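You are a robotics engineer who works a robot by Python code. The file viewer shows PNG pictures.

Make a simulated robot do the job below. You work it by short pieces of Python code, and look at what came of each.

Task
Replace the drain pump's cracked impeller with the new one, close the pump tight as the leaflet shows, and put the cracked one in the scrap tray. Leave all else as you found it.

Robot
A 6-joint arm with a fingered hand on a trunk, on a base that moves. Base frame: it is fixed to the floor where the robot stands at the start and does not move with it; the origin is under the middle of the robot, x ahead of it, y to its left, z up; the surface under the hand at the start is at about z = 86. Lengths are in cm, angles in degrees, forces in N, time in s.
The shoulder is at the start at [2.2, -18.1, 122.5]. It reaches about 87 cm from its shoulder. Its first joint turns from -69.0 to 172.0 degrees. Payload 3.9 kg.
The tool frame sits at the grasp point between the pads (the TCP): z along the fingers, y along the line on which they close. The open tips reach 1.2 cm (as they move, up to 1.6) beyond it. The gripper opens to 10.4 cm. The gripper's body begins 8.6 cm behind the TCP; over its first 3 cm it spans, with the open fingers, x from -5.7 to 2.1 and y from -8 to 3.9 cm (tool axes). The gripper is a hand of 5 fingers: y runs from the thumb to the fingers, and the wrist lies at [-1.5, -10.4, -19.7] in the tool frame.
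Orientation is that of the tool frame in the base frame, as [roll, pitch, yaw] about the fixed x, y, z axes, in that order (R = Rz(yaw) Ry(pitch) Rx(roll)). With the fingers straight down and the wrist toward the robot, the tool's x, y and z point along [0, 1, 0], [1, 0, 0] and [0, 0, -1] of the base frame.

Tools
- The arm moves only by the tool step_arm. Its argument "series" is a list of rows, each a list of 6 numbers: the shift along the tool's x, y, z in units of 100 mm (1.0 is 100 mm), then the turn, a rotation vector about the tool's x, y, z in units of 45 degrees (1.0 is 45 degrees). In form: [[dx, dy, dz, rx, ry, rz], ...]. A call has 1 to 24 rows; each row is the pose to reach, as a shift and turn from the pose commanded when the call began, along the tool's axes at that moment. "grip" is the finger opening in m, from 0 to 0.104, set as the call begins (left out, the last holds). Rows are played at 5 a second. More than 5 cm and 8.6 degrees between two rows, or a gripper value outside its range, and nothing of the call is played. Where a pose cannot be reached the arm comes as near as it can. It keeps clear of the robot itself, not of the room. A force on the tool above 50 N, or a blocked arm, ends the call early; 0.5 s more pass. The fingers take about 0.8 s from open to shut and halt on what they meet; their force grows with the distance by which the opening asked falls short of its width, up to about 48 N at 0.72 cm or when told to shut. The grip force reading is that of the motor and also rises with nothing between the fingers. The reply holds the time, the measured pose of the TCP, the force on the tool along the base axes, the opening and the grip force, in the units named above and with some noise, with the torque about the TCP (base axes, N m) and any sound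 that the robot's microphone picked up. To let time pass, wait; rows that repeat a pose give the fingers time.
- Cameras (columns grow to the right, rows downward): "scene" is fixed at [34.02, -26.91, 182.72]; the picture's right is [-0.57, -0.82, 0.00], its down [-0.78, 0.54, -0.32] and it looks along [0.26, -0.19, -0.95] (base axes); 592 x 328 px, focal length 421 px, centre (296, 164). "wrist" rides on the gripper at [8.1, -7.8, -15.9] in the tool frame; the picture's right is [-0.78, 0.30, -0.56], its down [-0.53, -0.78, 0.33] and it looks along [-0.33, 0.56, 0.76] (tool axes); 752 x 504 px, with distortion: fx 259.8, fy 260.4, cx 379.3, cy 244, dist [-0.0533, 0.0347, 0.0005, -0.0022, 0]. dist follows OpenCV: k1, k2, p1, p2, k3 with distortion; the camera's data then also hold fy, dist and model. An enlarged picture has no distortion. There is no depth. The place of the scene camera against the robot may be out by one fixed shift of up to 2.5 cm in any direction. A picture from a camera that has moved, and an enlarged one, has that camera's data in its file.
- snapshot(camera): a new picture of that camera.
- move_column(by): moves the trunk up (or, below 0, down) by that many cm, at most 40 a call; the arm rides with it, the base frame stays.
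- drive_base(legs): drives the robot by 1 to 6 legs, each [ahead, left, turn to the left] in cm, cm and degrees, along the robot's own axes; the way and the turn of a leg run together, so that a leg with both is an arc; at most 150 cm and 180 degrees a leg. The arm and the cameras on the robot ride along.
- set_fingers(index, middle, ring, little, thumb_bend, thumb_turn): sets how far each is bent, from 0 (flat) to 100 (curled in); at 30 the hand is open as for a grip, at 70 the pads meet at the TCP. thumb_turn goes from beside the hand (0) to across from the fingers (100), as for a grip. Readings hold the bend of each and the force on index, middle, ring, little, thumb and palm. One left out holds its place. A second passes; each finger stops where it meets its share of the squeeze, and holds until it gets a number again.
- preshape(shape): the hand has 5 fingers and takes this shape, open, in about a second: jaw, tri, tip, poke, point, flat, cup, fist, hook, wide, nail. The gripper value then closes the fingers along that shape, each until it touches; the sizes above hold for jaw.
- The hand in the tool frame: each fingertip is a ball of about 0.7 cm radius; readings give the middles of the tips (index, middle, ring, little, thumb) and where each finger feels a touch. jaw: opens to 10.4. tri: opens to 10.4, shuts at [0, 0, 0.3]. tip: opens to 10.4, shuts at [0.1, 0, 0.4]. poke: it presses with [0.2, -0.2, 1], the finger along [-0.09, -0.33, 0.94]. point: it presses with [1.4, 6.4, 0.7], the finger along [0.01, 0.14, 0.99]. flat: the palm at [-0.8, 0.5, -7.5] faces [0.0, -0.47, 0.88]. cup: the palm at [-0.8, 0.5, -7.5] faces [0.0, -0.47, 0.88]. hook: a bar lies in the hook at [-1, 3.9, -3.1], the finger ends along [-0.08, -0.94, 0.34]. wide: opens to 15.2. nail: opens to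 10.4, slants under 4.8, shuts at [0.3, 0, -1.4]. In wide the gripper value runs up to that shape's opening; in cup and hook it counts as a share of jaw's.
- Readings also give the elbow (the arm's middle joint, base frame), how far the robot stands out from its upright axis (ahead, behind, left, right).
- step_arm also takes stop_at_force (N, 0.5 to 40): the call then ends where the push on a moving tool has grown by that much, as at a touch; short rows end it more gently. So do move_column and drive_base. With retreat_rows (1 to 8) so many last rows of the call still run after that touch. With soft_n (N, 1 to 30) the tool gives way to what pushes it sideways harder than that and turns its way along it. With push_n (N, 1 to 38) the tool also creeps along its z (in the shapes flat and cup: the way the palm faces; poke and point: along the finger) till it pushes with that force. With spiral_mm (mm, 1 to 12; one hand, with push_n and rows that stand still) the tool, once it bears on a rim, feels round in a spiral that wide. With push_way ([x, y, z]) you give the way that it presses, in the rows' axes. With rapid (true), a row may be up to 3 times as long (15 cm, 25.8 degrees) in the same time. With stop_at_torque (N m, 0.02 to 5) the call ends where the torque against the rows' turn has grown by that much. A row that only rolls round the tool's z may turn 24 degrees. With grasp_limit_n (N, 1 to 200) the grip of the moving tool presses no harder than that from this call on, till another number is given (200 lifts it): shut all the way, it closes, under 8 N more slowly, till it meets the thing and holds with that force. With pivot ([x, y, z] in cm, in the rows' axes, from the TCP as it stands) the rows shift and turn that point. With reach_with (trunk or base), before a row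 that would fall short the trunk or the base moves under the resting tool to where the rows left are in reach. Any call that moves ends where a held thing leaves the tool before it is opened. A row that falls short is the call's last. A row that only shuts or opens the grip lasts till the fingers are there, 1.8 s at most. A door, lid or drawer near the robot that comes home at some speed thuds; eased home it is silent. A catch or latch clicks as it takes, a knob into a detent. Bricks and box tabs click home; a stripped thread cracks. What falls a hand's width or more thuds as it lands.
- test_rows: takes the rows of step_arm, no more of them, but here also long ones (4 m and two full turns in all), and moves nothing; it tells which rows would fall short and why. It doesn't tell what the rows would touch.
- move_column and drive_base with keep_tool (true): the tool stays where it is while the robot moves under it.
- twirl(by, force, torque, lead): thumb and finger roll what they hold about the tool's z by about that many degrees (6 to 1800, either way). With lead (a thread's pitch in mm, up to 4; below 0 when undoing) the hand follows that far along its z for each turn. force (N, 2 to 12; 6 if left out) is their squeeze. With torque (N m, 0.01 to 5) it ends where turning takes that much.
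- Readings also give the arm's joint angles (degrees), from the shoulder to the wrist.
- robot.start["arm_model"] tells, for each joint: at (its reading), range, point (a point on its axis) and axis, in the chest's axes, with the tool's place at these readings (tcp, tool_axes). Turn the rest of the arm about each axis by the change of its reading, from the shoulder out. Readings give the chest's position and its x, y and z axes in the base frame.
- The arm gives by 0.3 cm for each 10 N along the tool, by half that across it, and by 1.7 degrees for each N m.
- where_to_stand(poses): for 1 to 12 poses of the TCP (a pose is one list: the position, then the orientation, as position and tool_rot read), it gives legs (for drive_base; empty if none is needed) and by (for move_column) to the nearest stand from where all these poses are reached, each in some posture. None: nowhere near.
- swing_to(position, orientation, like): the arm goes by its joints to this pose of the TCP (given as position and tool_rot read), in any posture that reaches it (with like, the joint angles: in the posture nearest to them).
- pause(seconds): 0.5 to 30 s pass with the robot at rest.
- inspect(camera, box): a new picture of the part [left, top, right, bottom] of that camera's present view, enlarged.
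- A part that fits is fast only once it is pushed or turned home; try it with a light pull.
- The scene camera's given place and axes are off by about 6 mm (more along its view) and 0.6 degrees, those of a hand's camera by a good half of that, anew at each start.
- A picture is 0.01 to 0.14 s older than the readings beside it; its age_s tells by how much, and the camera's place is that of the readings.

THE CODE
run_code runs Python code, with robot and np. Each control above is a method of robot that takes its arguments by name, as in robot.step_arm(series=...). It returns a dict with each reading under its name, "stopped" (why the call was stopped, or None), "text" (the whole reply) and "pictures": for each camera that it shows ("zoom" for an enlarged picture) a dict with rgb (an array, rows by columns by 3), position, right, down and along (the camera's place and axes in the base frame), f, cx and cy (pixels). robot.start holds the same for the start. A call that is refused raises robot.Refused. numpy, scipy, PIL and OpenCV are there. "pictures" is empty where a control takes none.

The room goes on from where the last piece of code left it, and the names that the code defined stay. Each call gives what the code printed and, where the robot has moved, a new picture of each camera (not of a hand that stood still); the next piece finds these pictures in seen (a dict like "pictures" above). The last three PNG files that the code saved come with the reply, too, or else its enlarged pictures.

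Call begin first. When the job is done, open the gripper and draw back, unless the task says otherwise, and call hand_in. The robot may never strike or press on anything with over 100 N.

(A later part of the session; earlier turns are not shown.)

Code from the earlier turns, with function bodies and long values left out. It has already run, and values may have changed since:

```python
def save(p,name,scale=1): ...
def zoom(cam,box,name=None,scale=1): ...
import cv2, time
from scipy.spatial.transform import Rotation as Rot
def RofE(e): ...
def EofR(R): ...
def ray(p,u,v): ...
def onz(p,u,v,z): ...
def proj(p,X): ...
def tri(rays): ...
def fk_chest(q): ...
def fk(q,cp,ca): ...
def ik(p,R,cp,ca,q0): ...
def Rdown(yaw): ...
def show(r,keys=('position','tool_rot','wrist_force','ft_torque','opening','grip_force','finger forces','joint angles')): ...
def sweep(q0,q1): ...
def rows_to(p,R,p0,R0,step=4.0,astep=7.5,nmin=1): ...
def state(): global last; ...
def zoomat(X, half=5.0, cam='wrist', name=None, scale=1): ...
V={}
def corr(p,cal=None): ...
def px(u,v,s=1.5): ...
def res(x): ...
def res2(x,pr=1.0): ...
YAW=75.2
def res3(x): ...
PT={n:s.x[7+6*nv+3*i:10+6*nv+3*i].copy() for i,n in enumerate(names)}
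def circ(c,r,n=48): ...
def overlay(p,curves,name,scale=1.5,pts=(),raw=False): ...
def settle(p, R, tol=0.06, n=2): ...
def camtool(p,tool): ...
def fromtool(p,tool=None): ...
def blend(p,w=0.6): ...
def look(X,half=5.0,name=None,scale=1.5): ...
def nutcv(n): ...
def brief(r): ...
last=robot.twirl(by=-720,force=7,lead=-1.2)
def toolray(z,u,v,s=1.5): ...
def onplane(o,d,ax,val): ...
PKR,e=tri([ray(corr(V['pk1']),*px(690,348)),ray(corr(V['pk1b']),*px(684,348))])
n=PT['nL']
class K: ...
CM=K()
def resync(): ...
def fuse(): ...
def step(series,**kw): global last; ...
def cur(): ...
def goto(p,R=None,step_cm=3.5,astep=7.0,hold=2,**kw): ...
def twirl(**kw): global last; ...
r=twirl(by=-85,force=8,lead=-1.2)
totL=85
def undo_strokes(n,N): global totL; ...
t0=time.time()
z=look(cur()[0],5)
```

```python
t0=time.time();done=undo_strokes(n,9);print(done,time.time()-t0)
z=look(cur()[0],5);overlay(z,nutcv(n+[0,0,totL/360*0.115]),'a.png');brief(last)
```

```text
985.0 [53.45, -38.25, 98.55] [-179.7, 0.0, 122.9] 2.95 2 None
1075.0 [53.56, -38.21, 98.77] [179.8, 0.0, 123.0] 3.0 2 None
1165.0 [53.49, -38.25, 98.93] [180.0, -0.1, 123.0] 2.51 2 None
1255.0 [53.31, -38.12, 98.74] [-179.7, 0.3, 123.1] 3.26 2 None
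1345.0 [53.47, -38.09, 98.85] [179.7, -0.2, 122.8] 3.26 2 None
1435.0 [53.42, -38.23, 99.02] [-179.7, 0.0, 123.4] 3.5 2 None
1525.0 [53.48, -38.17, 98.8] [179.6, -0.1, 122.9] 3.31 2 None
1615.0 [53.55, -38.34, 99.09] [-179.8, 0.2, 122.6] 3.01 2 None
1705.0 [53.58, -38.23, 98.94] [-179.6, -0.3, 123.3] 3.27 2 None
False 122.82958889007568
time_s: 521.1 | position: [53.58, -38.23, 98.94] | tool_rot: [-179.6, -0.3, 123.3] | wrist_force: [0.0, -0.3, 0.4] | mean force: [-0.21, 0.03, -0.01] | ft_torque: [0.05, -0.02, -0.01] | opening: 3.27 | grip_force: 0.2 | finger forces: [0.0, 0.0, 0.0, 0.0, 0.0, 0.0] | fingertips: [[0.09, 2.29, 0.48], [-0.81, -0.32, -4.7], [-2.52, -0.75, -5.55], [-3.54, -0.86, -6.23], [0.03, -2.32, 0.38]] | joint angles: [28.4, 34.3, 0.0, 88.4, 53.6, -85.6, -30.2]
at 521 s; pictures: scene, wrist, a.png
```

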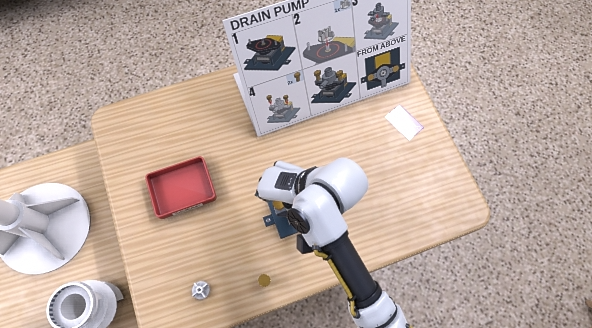

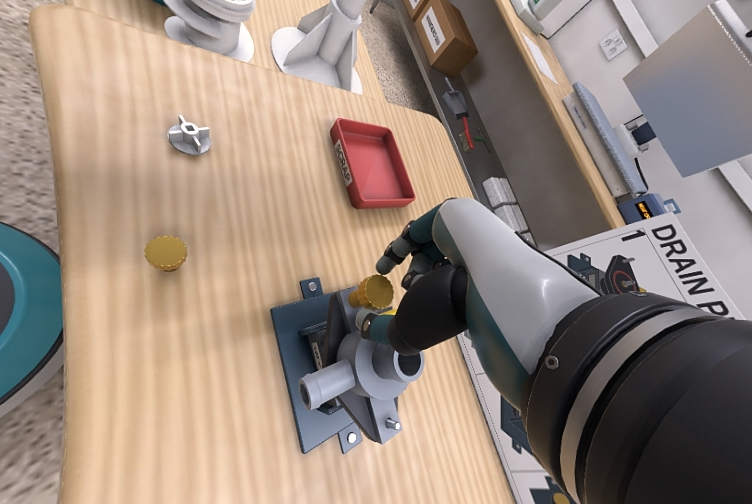

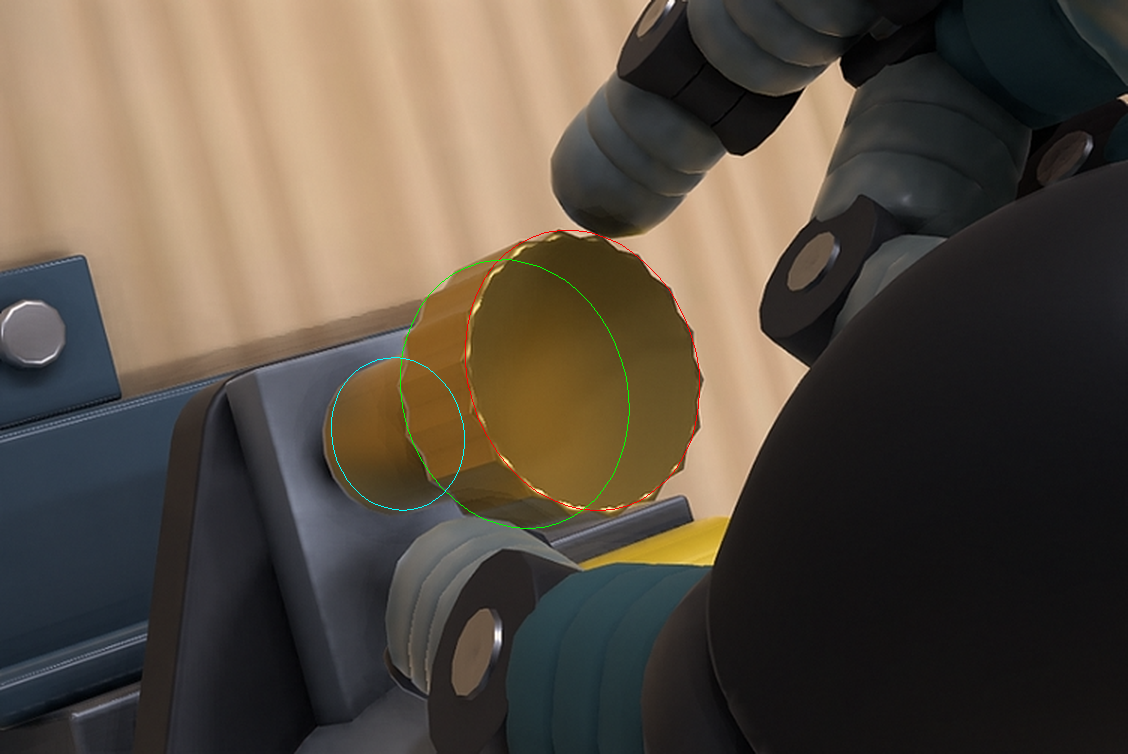

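```python
step([[0]*6],grip=0.038)
goto(np.r_[n[:2],98.85],YAW)
r=step([[0]*6]*6,grip=0.0,grasp_limit_n=7);brief(r)
r=step([[0,0,-0.015*i,0,0,0] for i in range(1,13)],stop_at_force=3.5);brief(r)
z=look(cur()[0]-[0,0,1.5],5,'a.png');brief(last)
```

```text
time_s: 525.6 | position: [53.54, -38.22, 98.75] | tool_rot: [179.6, -0.3, 75.0] | wrist_force: [-0.3, 0.8, 0.2] | mean force: [-0.04, 0.07, 0.32] | ft_torque: [-0.02, 0.0, 0.01] | opening: 2.24 | grip_force: 6.9 | finger forces: [6.7, 0.1, 0.1, 0.1, 6.5, 0.0] | fingertips: [[0.01, 1.65, 0.44], [-0.8, -0.3, -5.81], [-2.49, -0.57, -6.42], [-3.64, -0.69, -6.97], [0.01, -1.89, 0.35]] | touch: [[-0.01, 1.32, 0.39], -, -, -, [-0.13, -1.34, 0.24]] | joint angles: [22.3, 23.3, 0.0, 98.4, 13.9, -83.9, 16.4]
time_s: 528.4 | position: [53.57, -38.31, 100.51] | tool_rot: [179.6, -0.3, 75.0] | wrist_force: [0.0, -0.5, -1.6] | ft_torque: [0.05, 0.03, -0.04] | opening: 2.21 | grip_force: 7.1 | finger forces: [6.4, 0.0, 0.0, 0.0, 6.2, 0.1] | fingertips: [[0.01, 1.65, 0.44], [-0.78, -0.21, -5.9], [-2.47, -0.56, -6.51], [-3.67, -0.58, -7.0], [0.01, -1.89, 0.35]] | touch: [[0.03, 1.29, 0.41], -, -, -, [-0.07, -1.49, 0.42]] | joint angles: [23.7, 24.0, 0.0, 99.9, 14.6, -86.7, 16.6]
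time_s: 528.9 | position: [53.57, -38.3, 100.55] | tool_rot: [179.6, -0.3, 75.0] | wrist_force: [-0.2, 0.7, -0.5] | mean force: [-0.38, -0.06, -1.09] | ft_torque: [0.04, 0.0, -0.03] | opening: 2.21 | grip_force: 6.7 | finger forces: [6.5, 0.1, 0.1, 0.0, 6.2, 0.1] | fingertips: [[0.01, 1.65, 0.44], [-0.78, -0.21, -5.9], [-2.47, -0.56, -6.51], [-3.67, -0.58, -7.0], [0.01, -1.89, 0.35]] | touch: [[0.0, 1.31, 0.38], -, -, -, [-0.14, -1.4, 0.34]] | joint angles: [23.7, 24.0, 0.0, 100.0, 14.6, -86.8, 16.6]
at 529 s; pictures: scene, wrist, a.png
```

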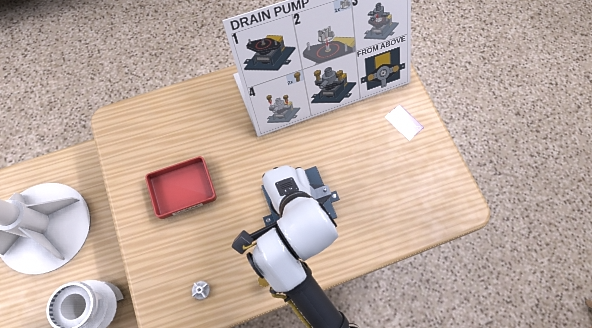

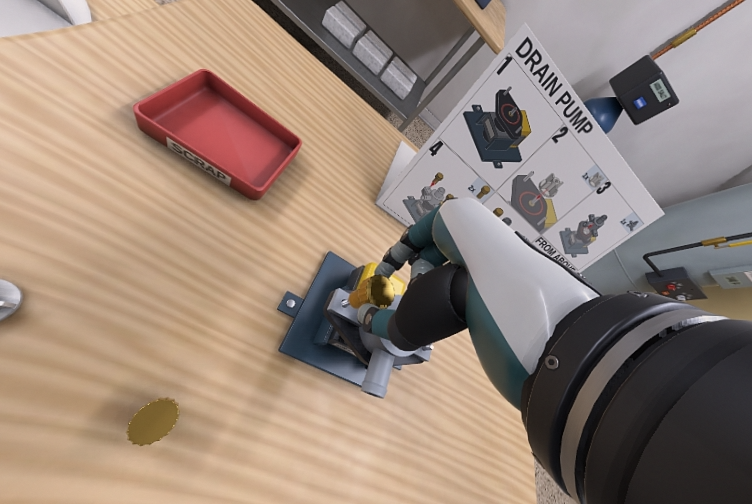

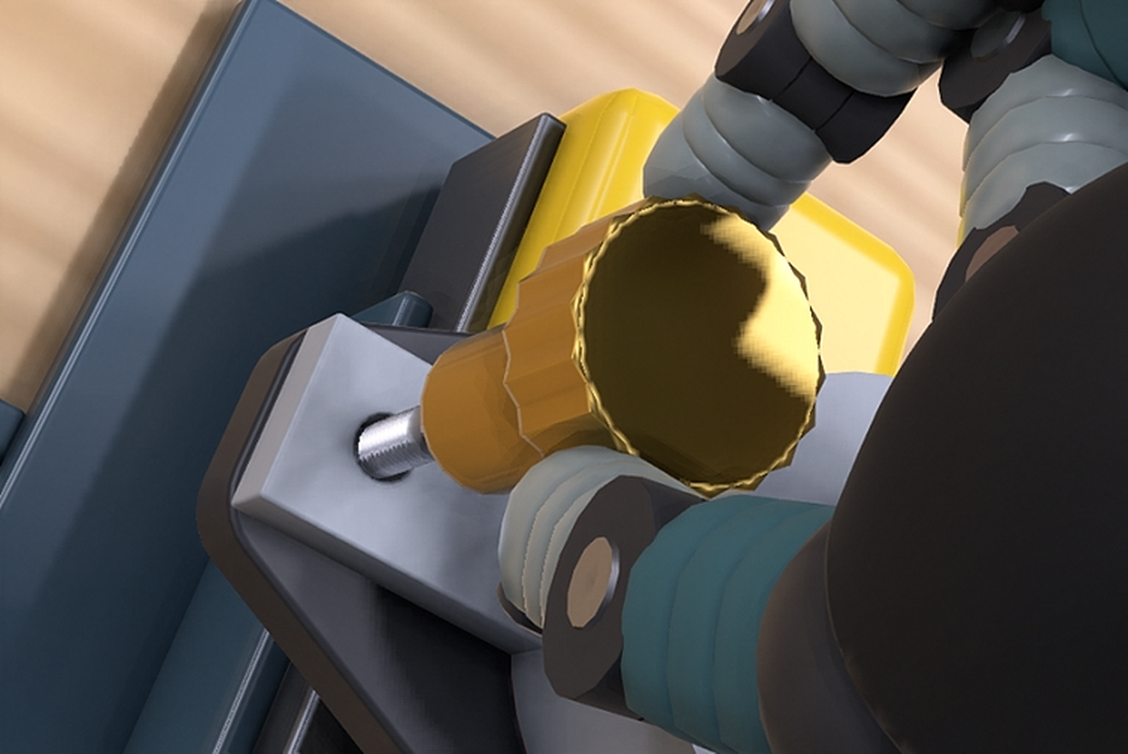

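```python
t,R=cur()
goto([t[0],t[1],105.5],YAW,step_cm=1.5)
z=look(PT['nL']-[0,0,3],6,'a.png');V['studL']=z
goto([44,-21.3,105],YAW);goto([44,-21.3,90.5],YAW,step_cm=2.5)
r=step([[0,0,0.008*i,0,0,0] for i in range(1,21)],stop_at_force=2.0);brief(r)
z=look(cur()[0]-[0,0,1.5],5,'b.png');brief(last)
```

```text
off by [ 0.65 -1.23 -0.13]
time_s: 533.3 | position: [44.65, -22.53, 104.87] | tool_rot: [179.9, 0.0, 75.1] | wrist_force: [-0.4, 0.0, -1.5] | ft_torque: [0.03, -0.02, 0.01] | opening: 2.21 | grip_force: 7.3 | finger forces: [6.3, 0.0, 0.0, 0.0, 6.1, 0.0] | fingertips: [[0.01, 1.65, 0.44], [-0.78, -0.21, -5.9], [-2.47, -0.56, -6.51], [-3.67, -0.58, -7.0], [0.01, -1.89, 0.35]] | touch: [[0.03, 1.28, 0.38], -, -, -, [-0.07, -1.31, 0.22]] | joint angles: [19.6, -9.5, 0.0, 124.1, -18.8, -105.7, 3.7] | out of reach, approached as far as the arm can: row 6 (row 6: the arm would meet the robot's body; short by 1.5 cm and 0.0 degrees)
off by [ 0.34 -1.19 11.64]
time_s: 534.2 | position: [44.34, -22.49, 102.14] | tool_rot: [179.9, 0.0, 75.1] | wrist_force: [-0.7, 0.1, -0.2] | ft_torque: [-0.01, 0.0, -0.02] | opening: 2.21 | grip_force: 7.1 | finger forces: [6.3, 0.0, 0.0, 0.0, 6.2, 0.0] | fingertips: [[0.01, 1.65, 0.44], [-0.78, -0.21, -5.9], [-2.47, -0.56, -6.51], [-3.67, -0.58, -7.0], [0.01, -1.89, 0.35]] | touch: [[0.08, 1.3, 0.39], -, -, -, [-0.13, -1.41, 0.33]] | joint angles: [15.4, -9.7, 0.0, 122.9, -18.4, -100.4, 4.7] | out of reach, approached as far as the arm can: row 2 (row 2: the arm would meet the robot's body; short by 2.0 cm and 0.0 degrees)
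time_s: 539.0 | position: [44.61, -22.5, 100.42] | tool_rot: [179.9, 0.0, 75.1] | wrist_force: [-0.4, 0.3, -1.2] | ft_torque: [0.02, -0.01, 0.01] | opening: 2.17 | grip_force: 7.2 | finger forces: [6.2, 0.1, 0.1, 0.0, 6.0, 0.0] | fingertips: [[0.06, 1.79, 0.35], [-0.78, -0.21, -5.9], [-2.47, -0.56, -6.51], [-3.67, -0.58, -7.0], [0.01, -1.89, 0.35]] | touch: [[0.03, 1.39, 0.38], -, -, -, [-0.1, -1.26, 0.24]] | joint angles: [13.4, -9.1, 0.0, 121.7, -17.5, -97.4, 5.8]
time_s: 539.5 | position: [44.6, -22.51, 100.42] | tool_rot: [179.9, 0.0, 75.1] | wrist_force: [0.3, 0.0, -0.5] | mean force: [0.17, 0.13, -0.82] | ft_torque: [-0.01, 0.02, -0.01] | opening: 2.17 | grip_force: 7.0 | finger forces: [6.2, 0.0, 0.0, 0.1, 6.1, 0.0] | fingertips: [[0.06, 1.79, 0.35], [-0.78, -0.21, -5.9], [-2.47, -0.56, -6.51], [-3.67, -0.58, -7.0], [0.01, -1.89, 0.35]] | touch: [[-0.06, 1.39, 0.45], -, -, -, [-0.08, -1.34, 0.29]] | joint angles: [13.4, -9.1, 0.0, 121.7, -17.5, -97.4, 5.8]
at 540 s; pictures: scene, wrist, a.png, b.png
```

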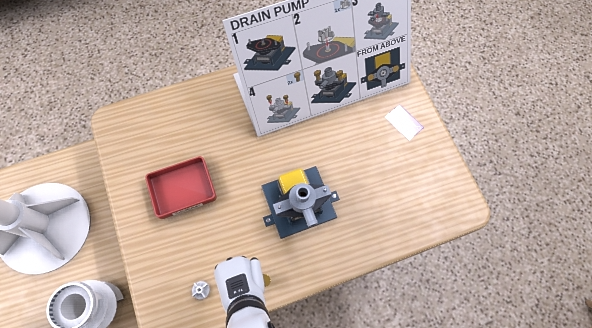

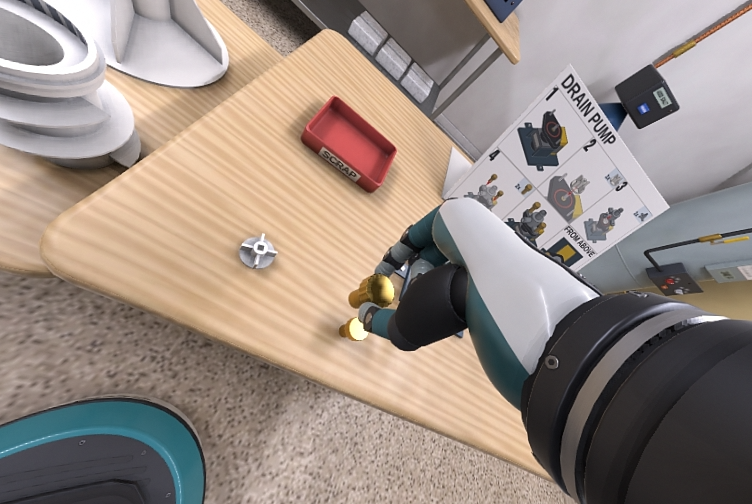

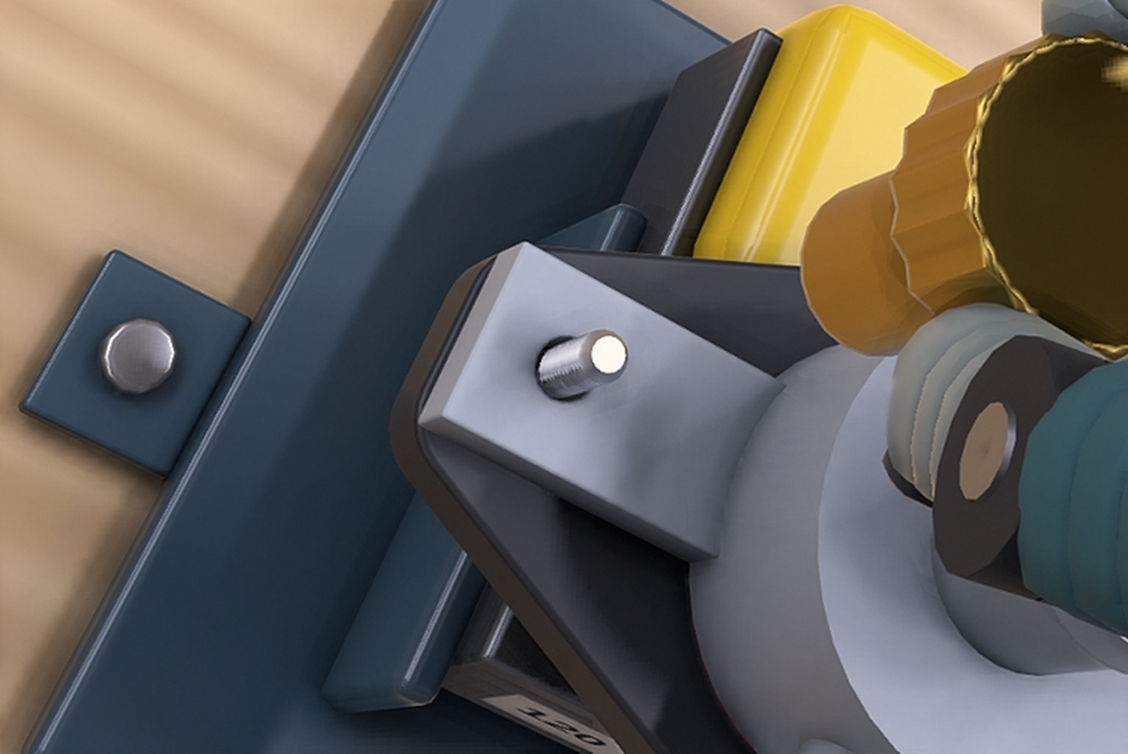

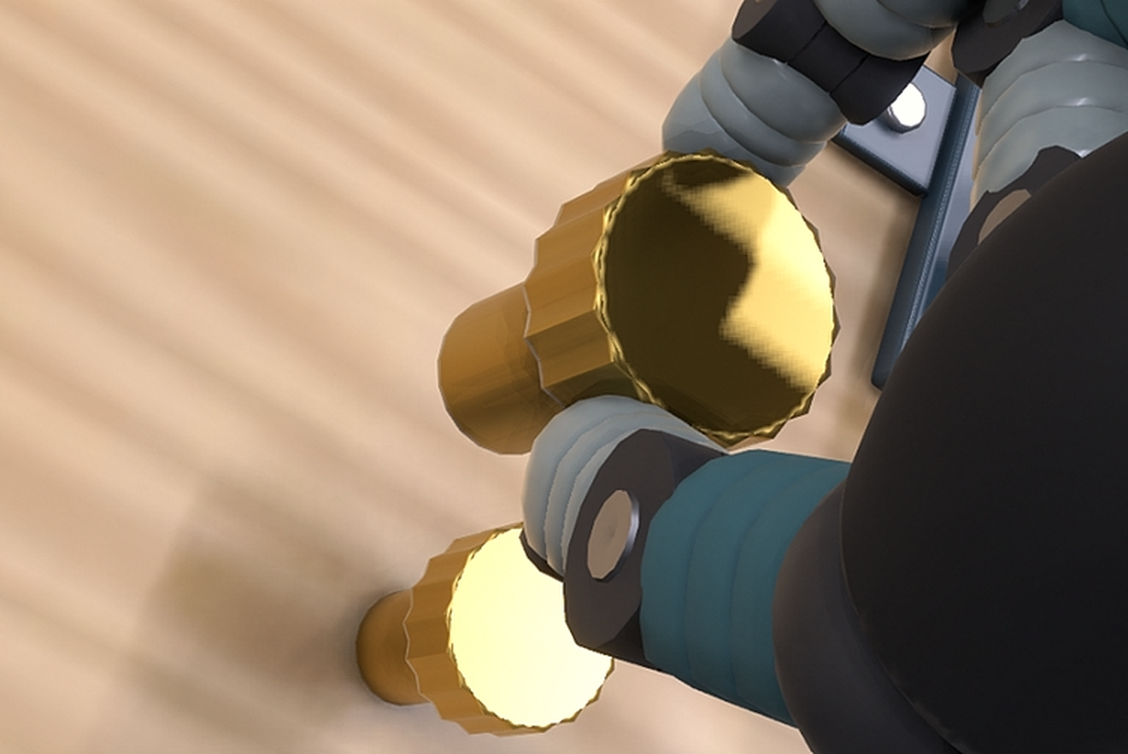

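```python
def test(*wps):
    # wps: list of (pos,yaw); straight segments from the present pose
    rows=[];p0,R0=cur()
    for P,yaw in wps:
        R=Rdown(yaw) if np.isscalar(yaw) else yaw
        rows.append(list(map(float,np.r_[R0.T@(np.array(P)-p0)/10,Rot.from_matrix(R0.T@R).as_rotvec(degrees=True)/45])))
    return robot.test_rows(series=rows)['text'].split('\n')[0]
for P in ([50,-27,89.6],[49,-24,89.6],[58,-25,91],[47,-62,91],[44,-58,91],[71,-24,89]):
    print(P,test(([P[0],P[1],100],YAW),(P,YAW)))
for yaw in (60,75,90,105,120,135):
    print(yaw,test(([50,-25,100],yaw),([50.8,-15.1,96],yaw),([50.8,-15.1,87.5],yaw)))
```

```text
[50, -27, 89.6] every row is in reach
[49, -24, 89.6] every row is in reach
[58, -25, 91] every row is in reach
[47, -62, 91] every row is in reach
[44, -58, 91] every row is in reach
[71, -24, 89] would fall short: row 2 (row 2: joint 3 at its end (1 is at the shoulder); short by 0.7 cm and 0.0 degrees; the last pose is in reach with the trunk moved by -10.0 cm; with reach_with the robot looks for a place from which the rows are in reach)
60 would fall short: row 2, 3 (row 2: the arm would meet the robot's body; short by 8.7 cm and 0.0 degrees; another posture of the arm reaches the last pose; with reach_with the robot looks for a place from which the rows are in reach)
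75 would fall short: row 2, 3 (row 2: the arm would meet the robot's body; short by 6.4 cm and 0.0 degrees; no clear posture reaches the last pose from here; it does with the base 0.0 cm ahead and 10.0 to the left; it does with the tool turned by [-15.0, 4.0, 0.0] degrees about the base axes; with reach_with the robot looks for a place from which the rows are in reach)
90 would fall short: row 2, 3 (row 2: the arm would meet the robot's body; short by 3.5 cm and 0.0 degrees; no clear posture reaches the last pose from here; it does with the base 0.0 cm ahead and 10.0 to the left; it does with the tool turned by [11.0, 11.0, 0.0] degrees about the base axes; with reach_with the robot looks for a place from which the rows are in reach)
105 would fall short: row 2, 3 (row 2: the arm would meet the robot's body; short by 0.5 cm and 0.0 degrees; another posture of the arm reaches the last pose; with reach_with the robot looks for a place from which the rows are in reach)
120 every row is in reach
135 every row is in reach
at 540 s; pictures: scene, wrist
```

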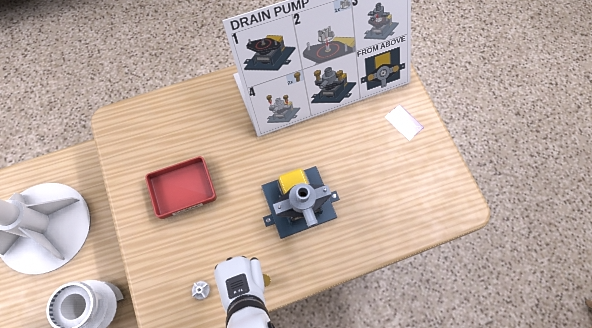

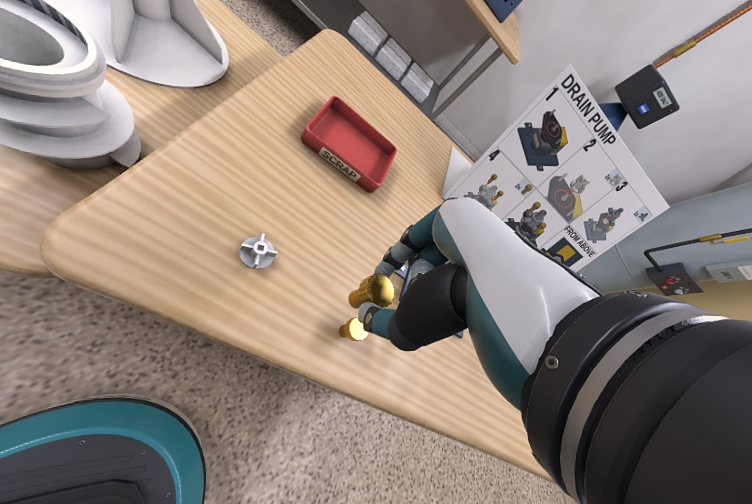

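```python
_goto=goto
def goto(p,R=None,**kw):
    r=_goto(p,R,**kw)
    if r['stopped'] and 'stop_at_force' not in kw: raise RuntimeError(r['stopped'])
    if 'out of reach' in r['text']: raise RuntimeError('short: '+r['text'][-300:])
    return r
goto([53,-27,100],YAW);goto([53,-27,90.4],YAW,step_cm=2.5)
r=step([[0,0,0.008*i,0,0,0] for i in range(1,21)],stop_at_force=2.0);brief(r)
z=look(cur()[0]-[0,0,1.5],5,'b.png');brief(last)
```

```text
time_s: 545.6 | position: [53.21, -27.01, 89.57] | tool_rot: [179.9, 0.2, 75.2] | wrist_force: [0.2, -0.2, 0.2] | ft_torque: [0.0, 0.0, 0.02] | opening: 2.21 | grip_force: 7.1 | finger forces: [6.3, 0.1, 0.0, 0.0, 6.3, 0.0] | fingertips: [[-0.02, 1.75, 0.36], [-0.78, -0.21, -5.9], [-2.47, -0.56, -6.51], [-3.67, -0.58, -7.0], [0.01, -1.89, 0.35]] | touch: [[0.05, 1.29, 0.38], -, -, -, [-0.01, -1.38, 0.27]] | joint angles: [16.8, 2.1, 0.0, 93.2, -7.4, -73.8, 14.5] | stopped in row 13: the force on the tool changed by as much as was asked; the commanded pose now lies on the row's line, as far along as the tool got
time_s: 546.1 | position: [53.21, -27.01, 89.59] | tool_rot: [179.9, 0.2, 75.2] | wrist_force: [0.0, 0.1, 0.8] | mean force: [-0.27, 0.34, 0.66] | ft_torque: [0.04, 0.0, -0.01] | opening: 2.07 | grip_force: 7.2 | finger forces: [5.9, 0.0, 0.0, 0.0, 6.1, 0.0] | fingertips: [[0.01, 1.73, 0.41], [-0.78, -0.21, -5.9], [-2.47, -0.56, -6.51], [-3.67, -0.58, -7.0], [0.09, -1.86, 0.26]] | touch: [[0.11, 1.28, 0.39], -, -, -, [0.02, -1.39, 0.3]] | joint angles: [16.8, 2.1, 0.0, 93.2, -7.4, -73.8, 14.5]
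at 546 s; pictures: scene, wrist, b.png
```

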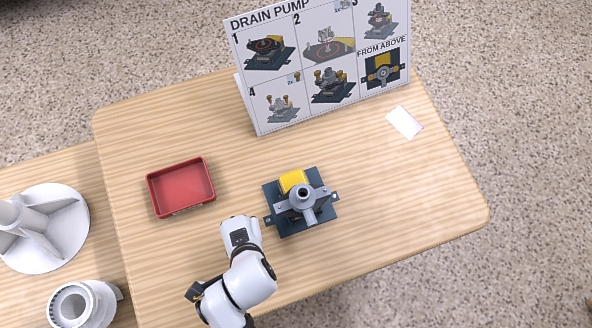

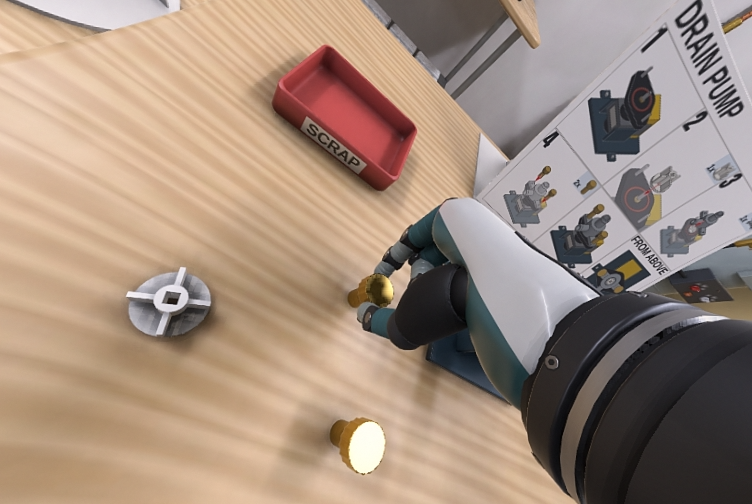

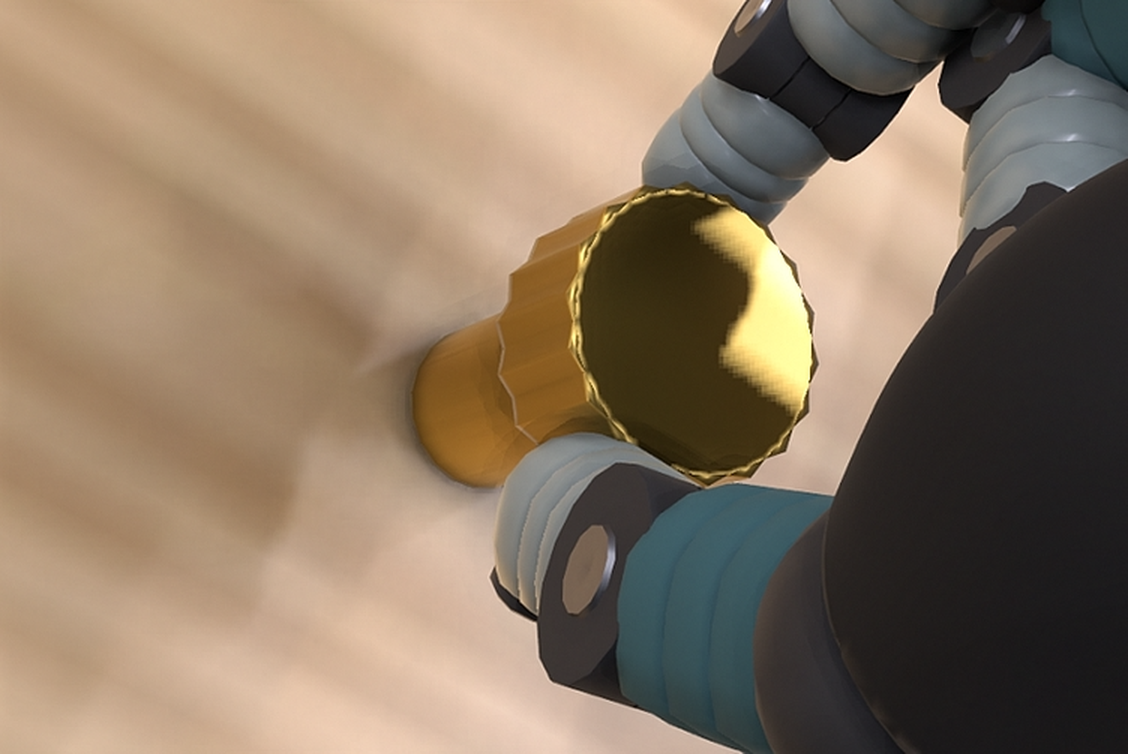

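```python
r=step([[0]*6]*5,grip=0.04)
z=look(cur()[0]-[0,0,1.5],5);V['pk2']=z
IMP=np.array([50.8,-15.1,87.3])
V['i1']=look(IMP,5,'a.png')
t,R=cur();goto(t+[0,0,7],YAW,step_cm=1)
V['pk2b']=look([t[0],t[1],88],6)
V['i2']=look(IMP,4,'b.png')
goto([53,-27,104],YAW)
c=PT['inl']
step([[0]*6],grip=0.046)
goto([c[0],c[1],104],YAW)
goto([c[0],c[1],98.9],YAW,step_cm=0.8,stop_at_force=4);brief(last)
z=look(cur()[0]-[0,0,1.5],8);V['cv0']=z
def covercv(c): return [circ(c,1.03),circ(c,1.35),circ(c-[0,0,2.6],1.35),circ(c-[0,0,2.6],2.75),circ(c-[0,0,5.7],2.75)]
overlay(z,covercv(c),'c.png')
```

```text
time_s: 558.6 | position: [52.23, -43.34, 98.96] | tool_rot: [-179.7, 0.2, 75.3] | wrist_force: [0.4, -0.7, -1.0] | mean force: [-0.31, -0.05, -0.02] | ft_torque: [-0.01, -0.01, -0.03] | opening: 4.24 | grip_force: 0.1 | finger forces: [0.1, 0.0, 0.0, 0.0, 0.0, 0.0] | fingertips: [[-0.05, 2.98, 0.48], [-0.9, -0.37, -4.69], [-2.53, -0.68, -5.51], [-3.57, -0.92, -6.23], [0.0, -3.12, 0.25]] | joint angles: [20.4, 32.7, 0.0, 97.0, 22.7, -81.0, 17.1]
at 559 s; pictures: scene, wrist, a.png, b.png, c.png
```

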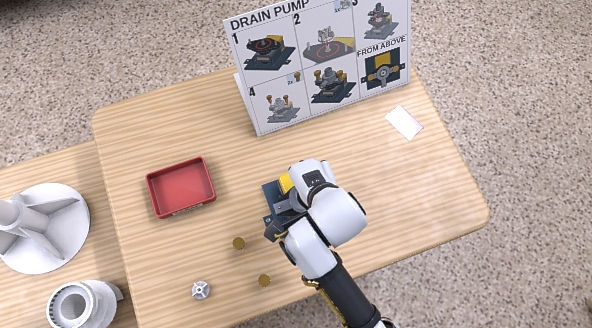

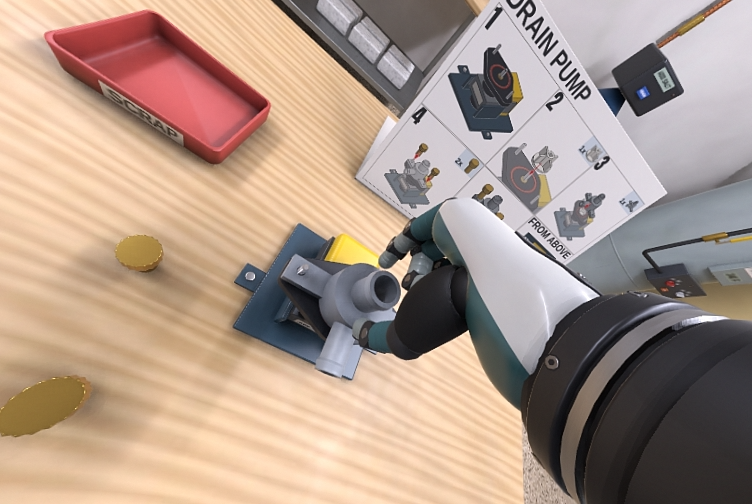

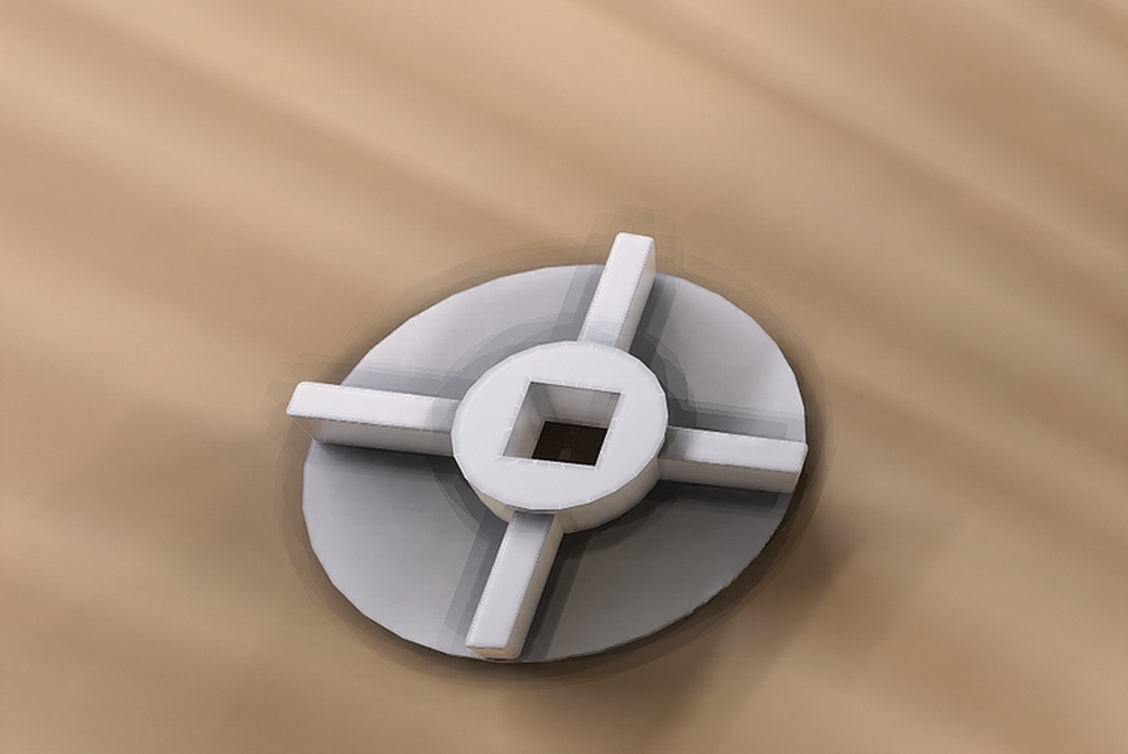

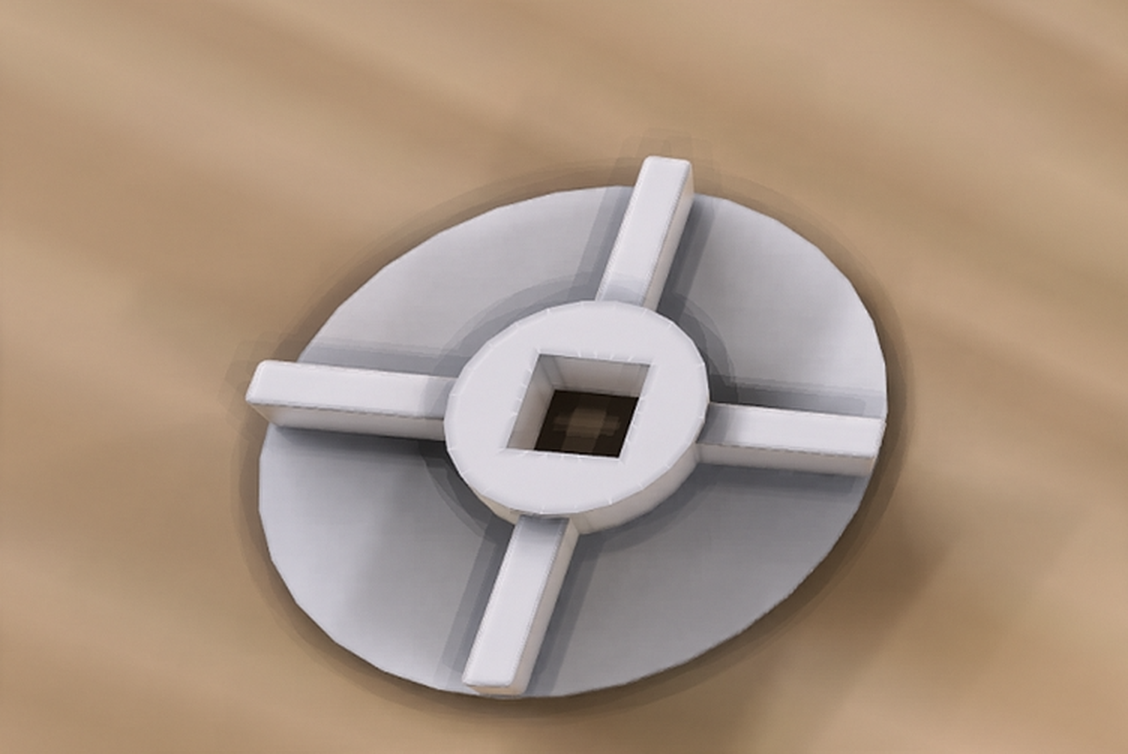

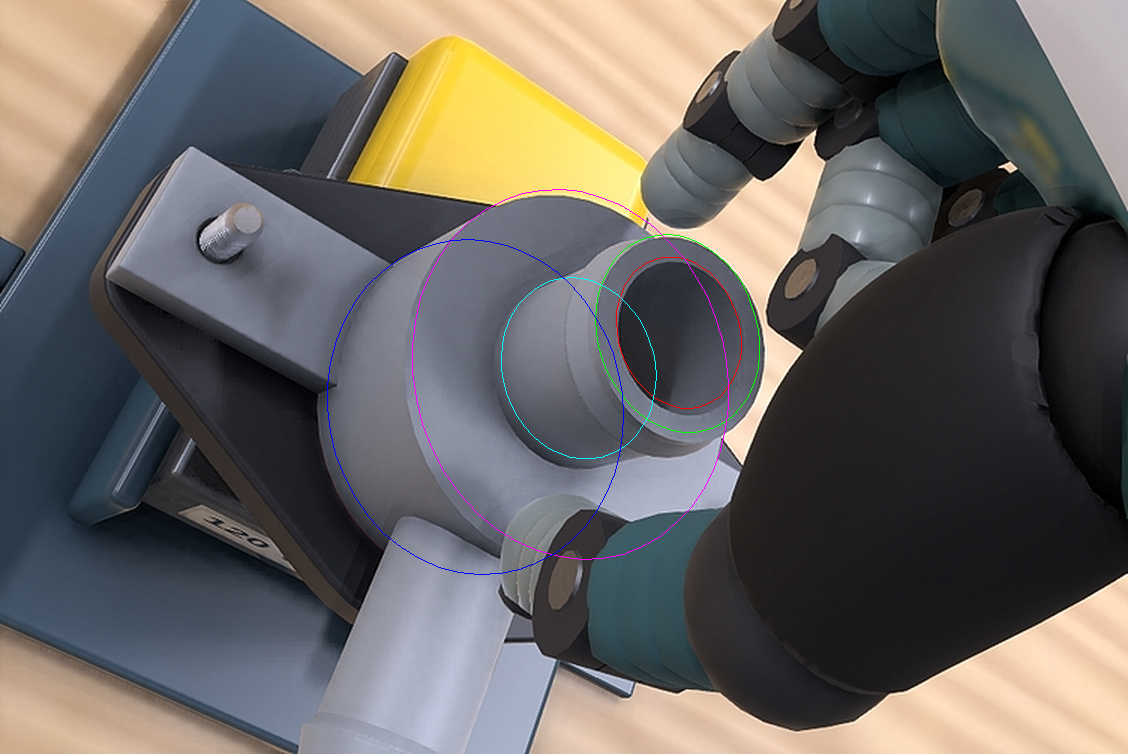

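```python
r=step([[0]*6]*7,grip=0.0,grasp_limit_n=10);brief(r)
V['cv1']=look(cur()[0]-[0,0,1.5],8,'a.png')
COVER_T=cur()
r=step([[0,0,-0.015*i,0,0,0] for i in range(1,17)],stop_at_force=6);brief(r)
V['cv2']=look(cur()[0]-[0,0,2.5],8,'b.png');brief(last)
```

```text
time_s: 561.7 | position: [52.23, -43.36, 98.95] | tool_rot: [-179.7, 0.2, 75.3] | wrist_force: [0.8, 0.6, -0.1] | mean force: [0.14, -0.09, 0.13] | ft_torque: [-0.01, -0.01, 0.01] | opening: 2.04 | grip_force: 10.4 | finger forces: [9.1, 0.0, 0.0, 0.0, 9.1, 0.1] | fingertips: [[0.0, 1.59, 0.3], [-0.97, -0.26, -5.87], [-2.46, -0.52, -6.56], [-3.72, -0.61, -7.14], [0.03, -2.23, 0.28]] | touch: [[-0.11, 1.24, 0.41], -, -, -, [-0.03, -1.57, 0.28]] | joint angles: [20.4, 32.7, 0.0, 97.0, 22.7, -80.9, 17.1]
time_s: 566.0 | position: [52.24, -43.32, 101.37] | tool_rot: [-179.8, 0.2, 75.3] | wrist_force: [0.0, 0.4, -0.4] | ft_torque: [-0.01, -0.01, -0.03] | opening: 1.97 | grip_force: 9.7 | finger forces: [9.2, 0.0, 0.1, 0.0, 9.3, 0.1] | fingertips: [[0.0, 1.59, 0.3], [-0.97, -0.26, -5.87], [-2.46, -0.52, -6.56], [-3.72, -0.61, -7.14], [0.0, -2.12, 0.25]] | touch: [[0.0, 1.17, 0.43], -, -, -, [0.06, -1.56, 0.28]] | joint angles: [22.1, 33.9, 0.0, 99.0, 23.9, -84.3, 17.8]
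time_s: 566.5 | position: [52.23, -43.3, 101.35] | tool_rot: [-179.7, 0.2, 75.3] | wrist_force: [-0.7, -0.6, -0.8] | mean force: [-0.16, 0.03, -0.01] | ft_torque: [0.02, 0.03, -0.01] | opening: 1.97 | grip_force: 10.1 | finger forces: [9.3, 0.1, 0.0, 0.1, 9.2, 0.0] | fingertips: [[0.0, 1.59, 0.3], [-0.97, -0.26, -5.87], [-2.46, -0.52, -6.56], [-3.72, -0.61, -7.14], [0.0, -2.12, 0.25]] | touch: [[0.02, 1.22, 0.36], -, -, -, [0.0, -1.64, 0.29]] | joint angles: [22.0, 33.9, 0.0, 99.0, 23.9, -84.3, 17.8]
at 566 s; pictures: scene, wrist, a.png, b.png
```

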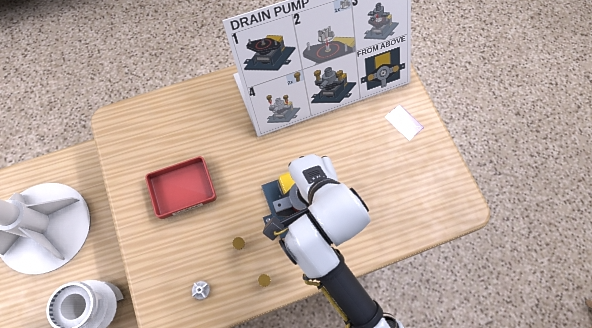

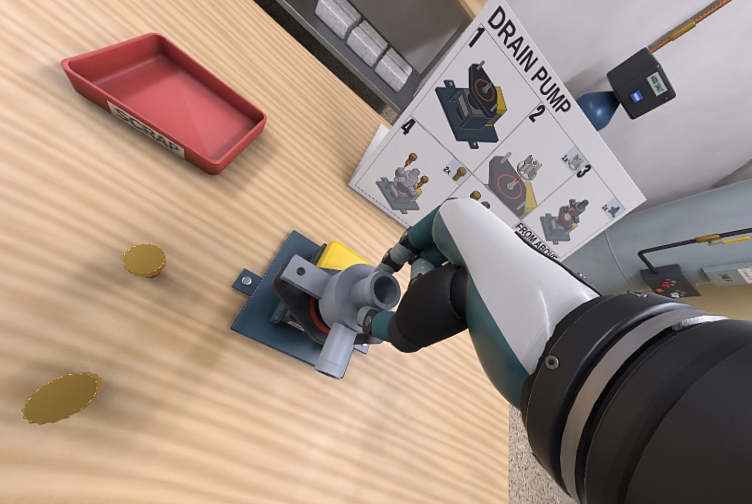

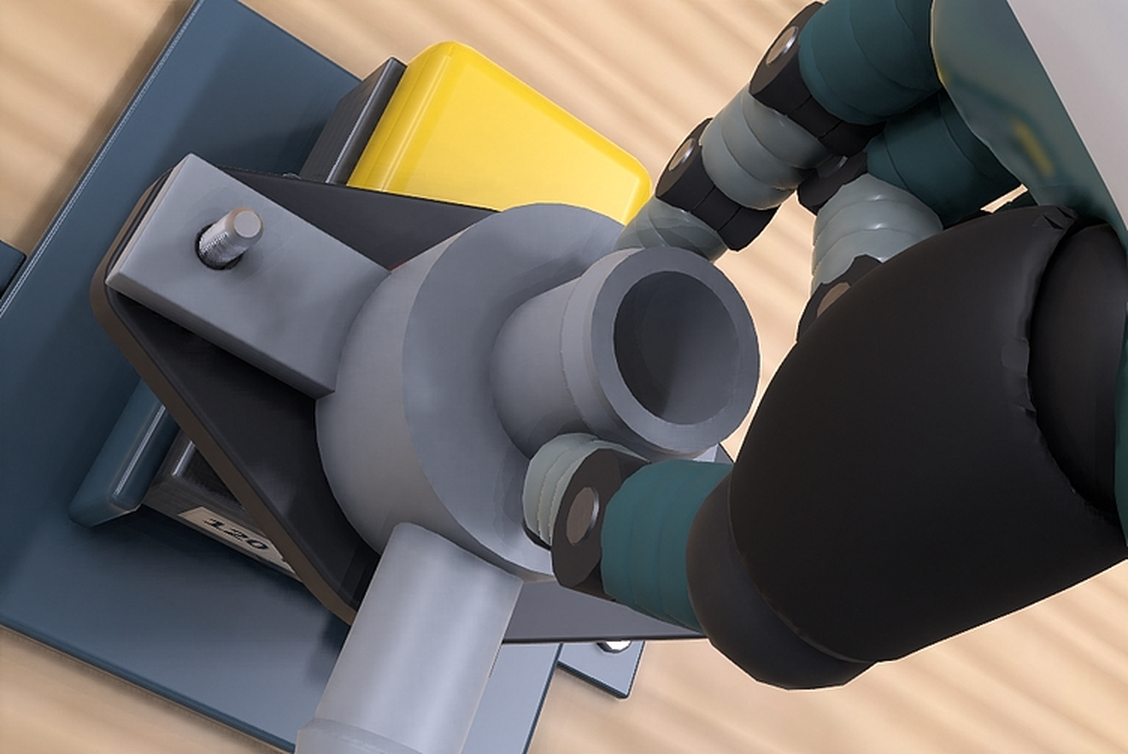

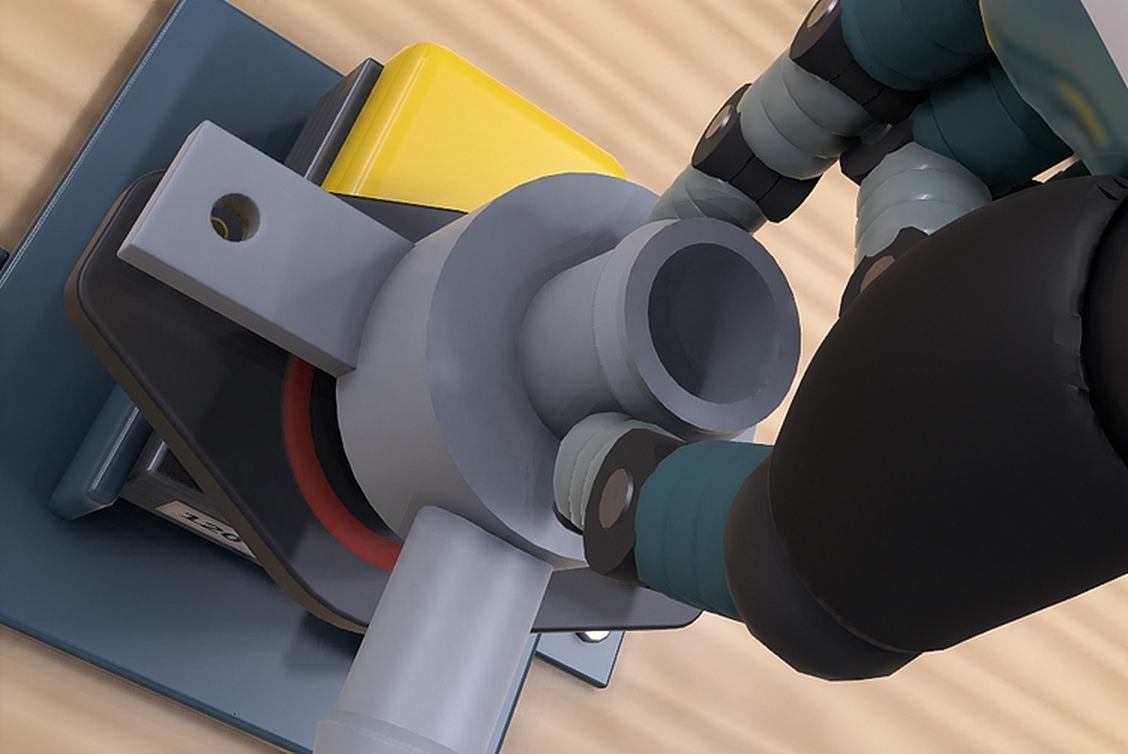

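```python
t,R=cur()
goto([t[0],t[1],105],YAW,step_cm=1)
print(test(([45,-63,105],YAW),([45,-63,90.5],YAW)))
goto([45,-63,105],YAW,step_cm=2.5)
V['o1']=look([52.2,-43.3,95],9,'a.png')
goto([45,-63,91.8],YAW,step_cm=2)
r=step([[0,0,0.008*i,0,0,0] for i in range(1,21)],stop_at_force=2.0);brief(r)
z=look(cur()[0]-[0,0,2.5],8,'b.png');brief(last)
```

```text
every row is in reach
time_s: 576.4 | position: [45.02, -63.04, 90.88] | tool_rot: [179.9, 0.1, 75.3] | wrist_force: [-0.1, -0.2, 1.2] | ft_torque: [-0.05, 0.03, 0.02] | opening: 2.0 | grip_force: 9.7 | finger forces: [9.7, 0.0, 0.0, 0.1, 10.0, 0.0] | fingertips: [[0.0, 1.59, 0.3], [-0.97, -0.26, -5.87], [-2.54, -0.47, -6.48], [-3.72, -0.61, -7.14], [0.0, -2.12, 0.25]] | touch: [[0.02, 1.21, 0.27], -, -, -, [-0.05, -1.55, 0.33]] | joint angles: [10.8, 54.1, 0.0, 70.6, 53.1, -51.8, -1.0] | stopped in row 15: the force on the tool changed by as much as was asked; the commanded pose now lies on the row's line, as far along as the tool got
time_s: 576.9 | position: [45.02, -63.03, 90.89] | tool_rot: [179.9, 0.1, 75.3] | wrist_force: [-1.0, -0.8, 1.3] | mean force: [-0.25, -0.19, 0.69] | ft_torque: [0.0, -0.01, 0.0] | opening: 2.0 | grip_force: 10.4 | finger forces: [9.7, 0.1, 0.1, 0.1, 9.8, 0.1] | fingertips: [[0.0, 1.59, 0.3], [-0.97, -0.26, -5.87], [-2.54, -0.47, -6.48], [-3.72, -0.61, -7.14], [0.0, -2.12, 0.25]] | touch: [[-0.01, 1.17, 0.44], -, -, -, [-0.03, -1.65, 0.25]] | joint angles: [10.7, 54.1, 0.0, 70.7, 53.1, -51.7, -1.0]
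at 577 s; pictures: scene, wrist, a.png, b.png
```

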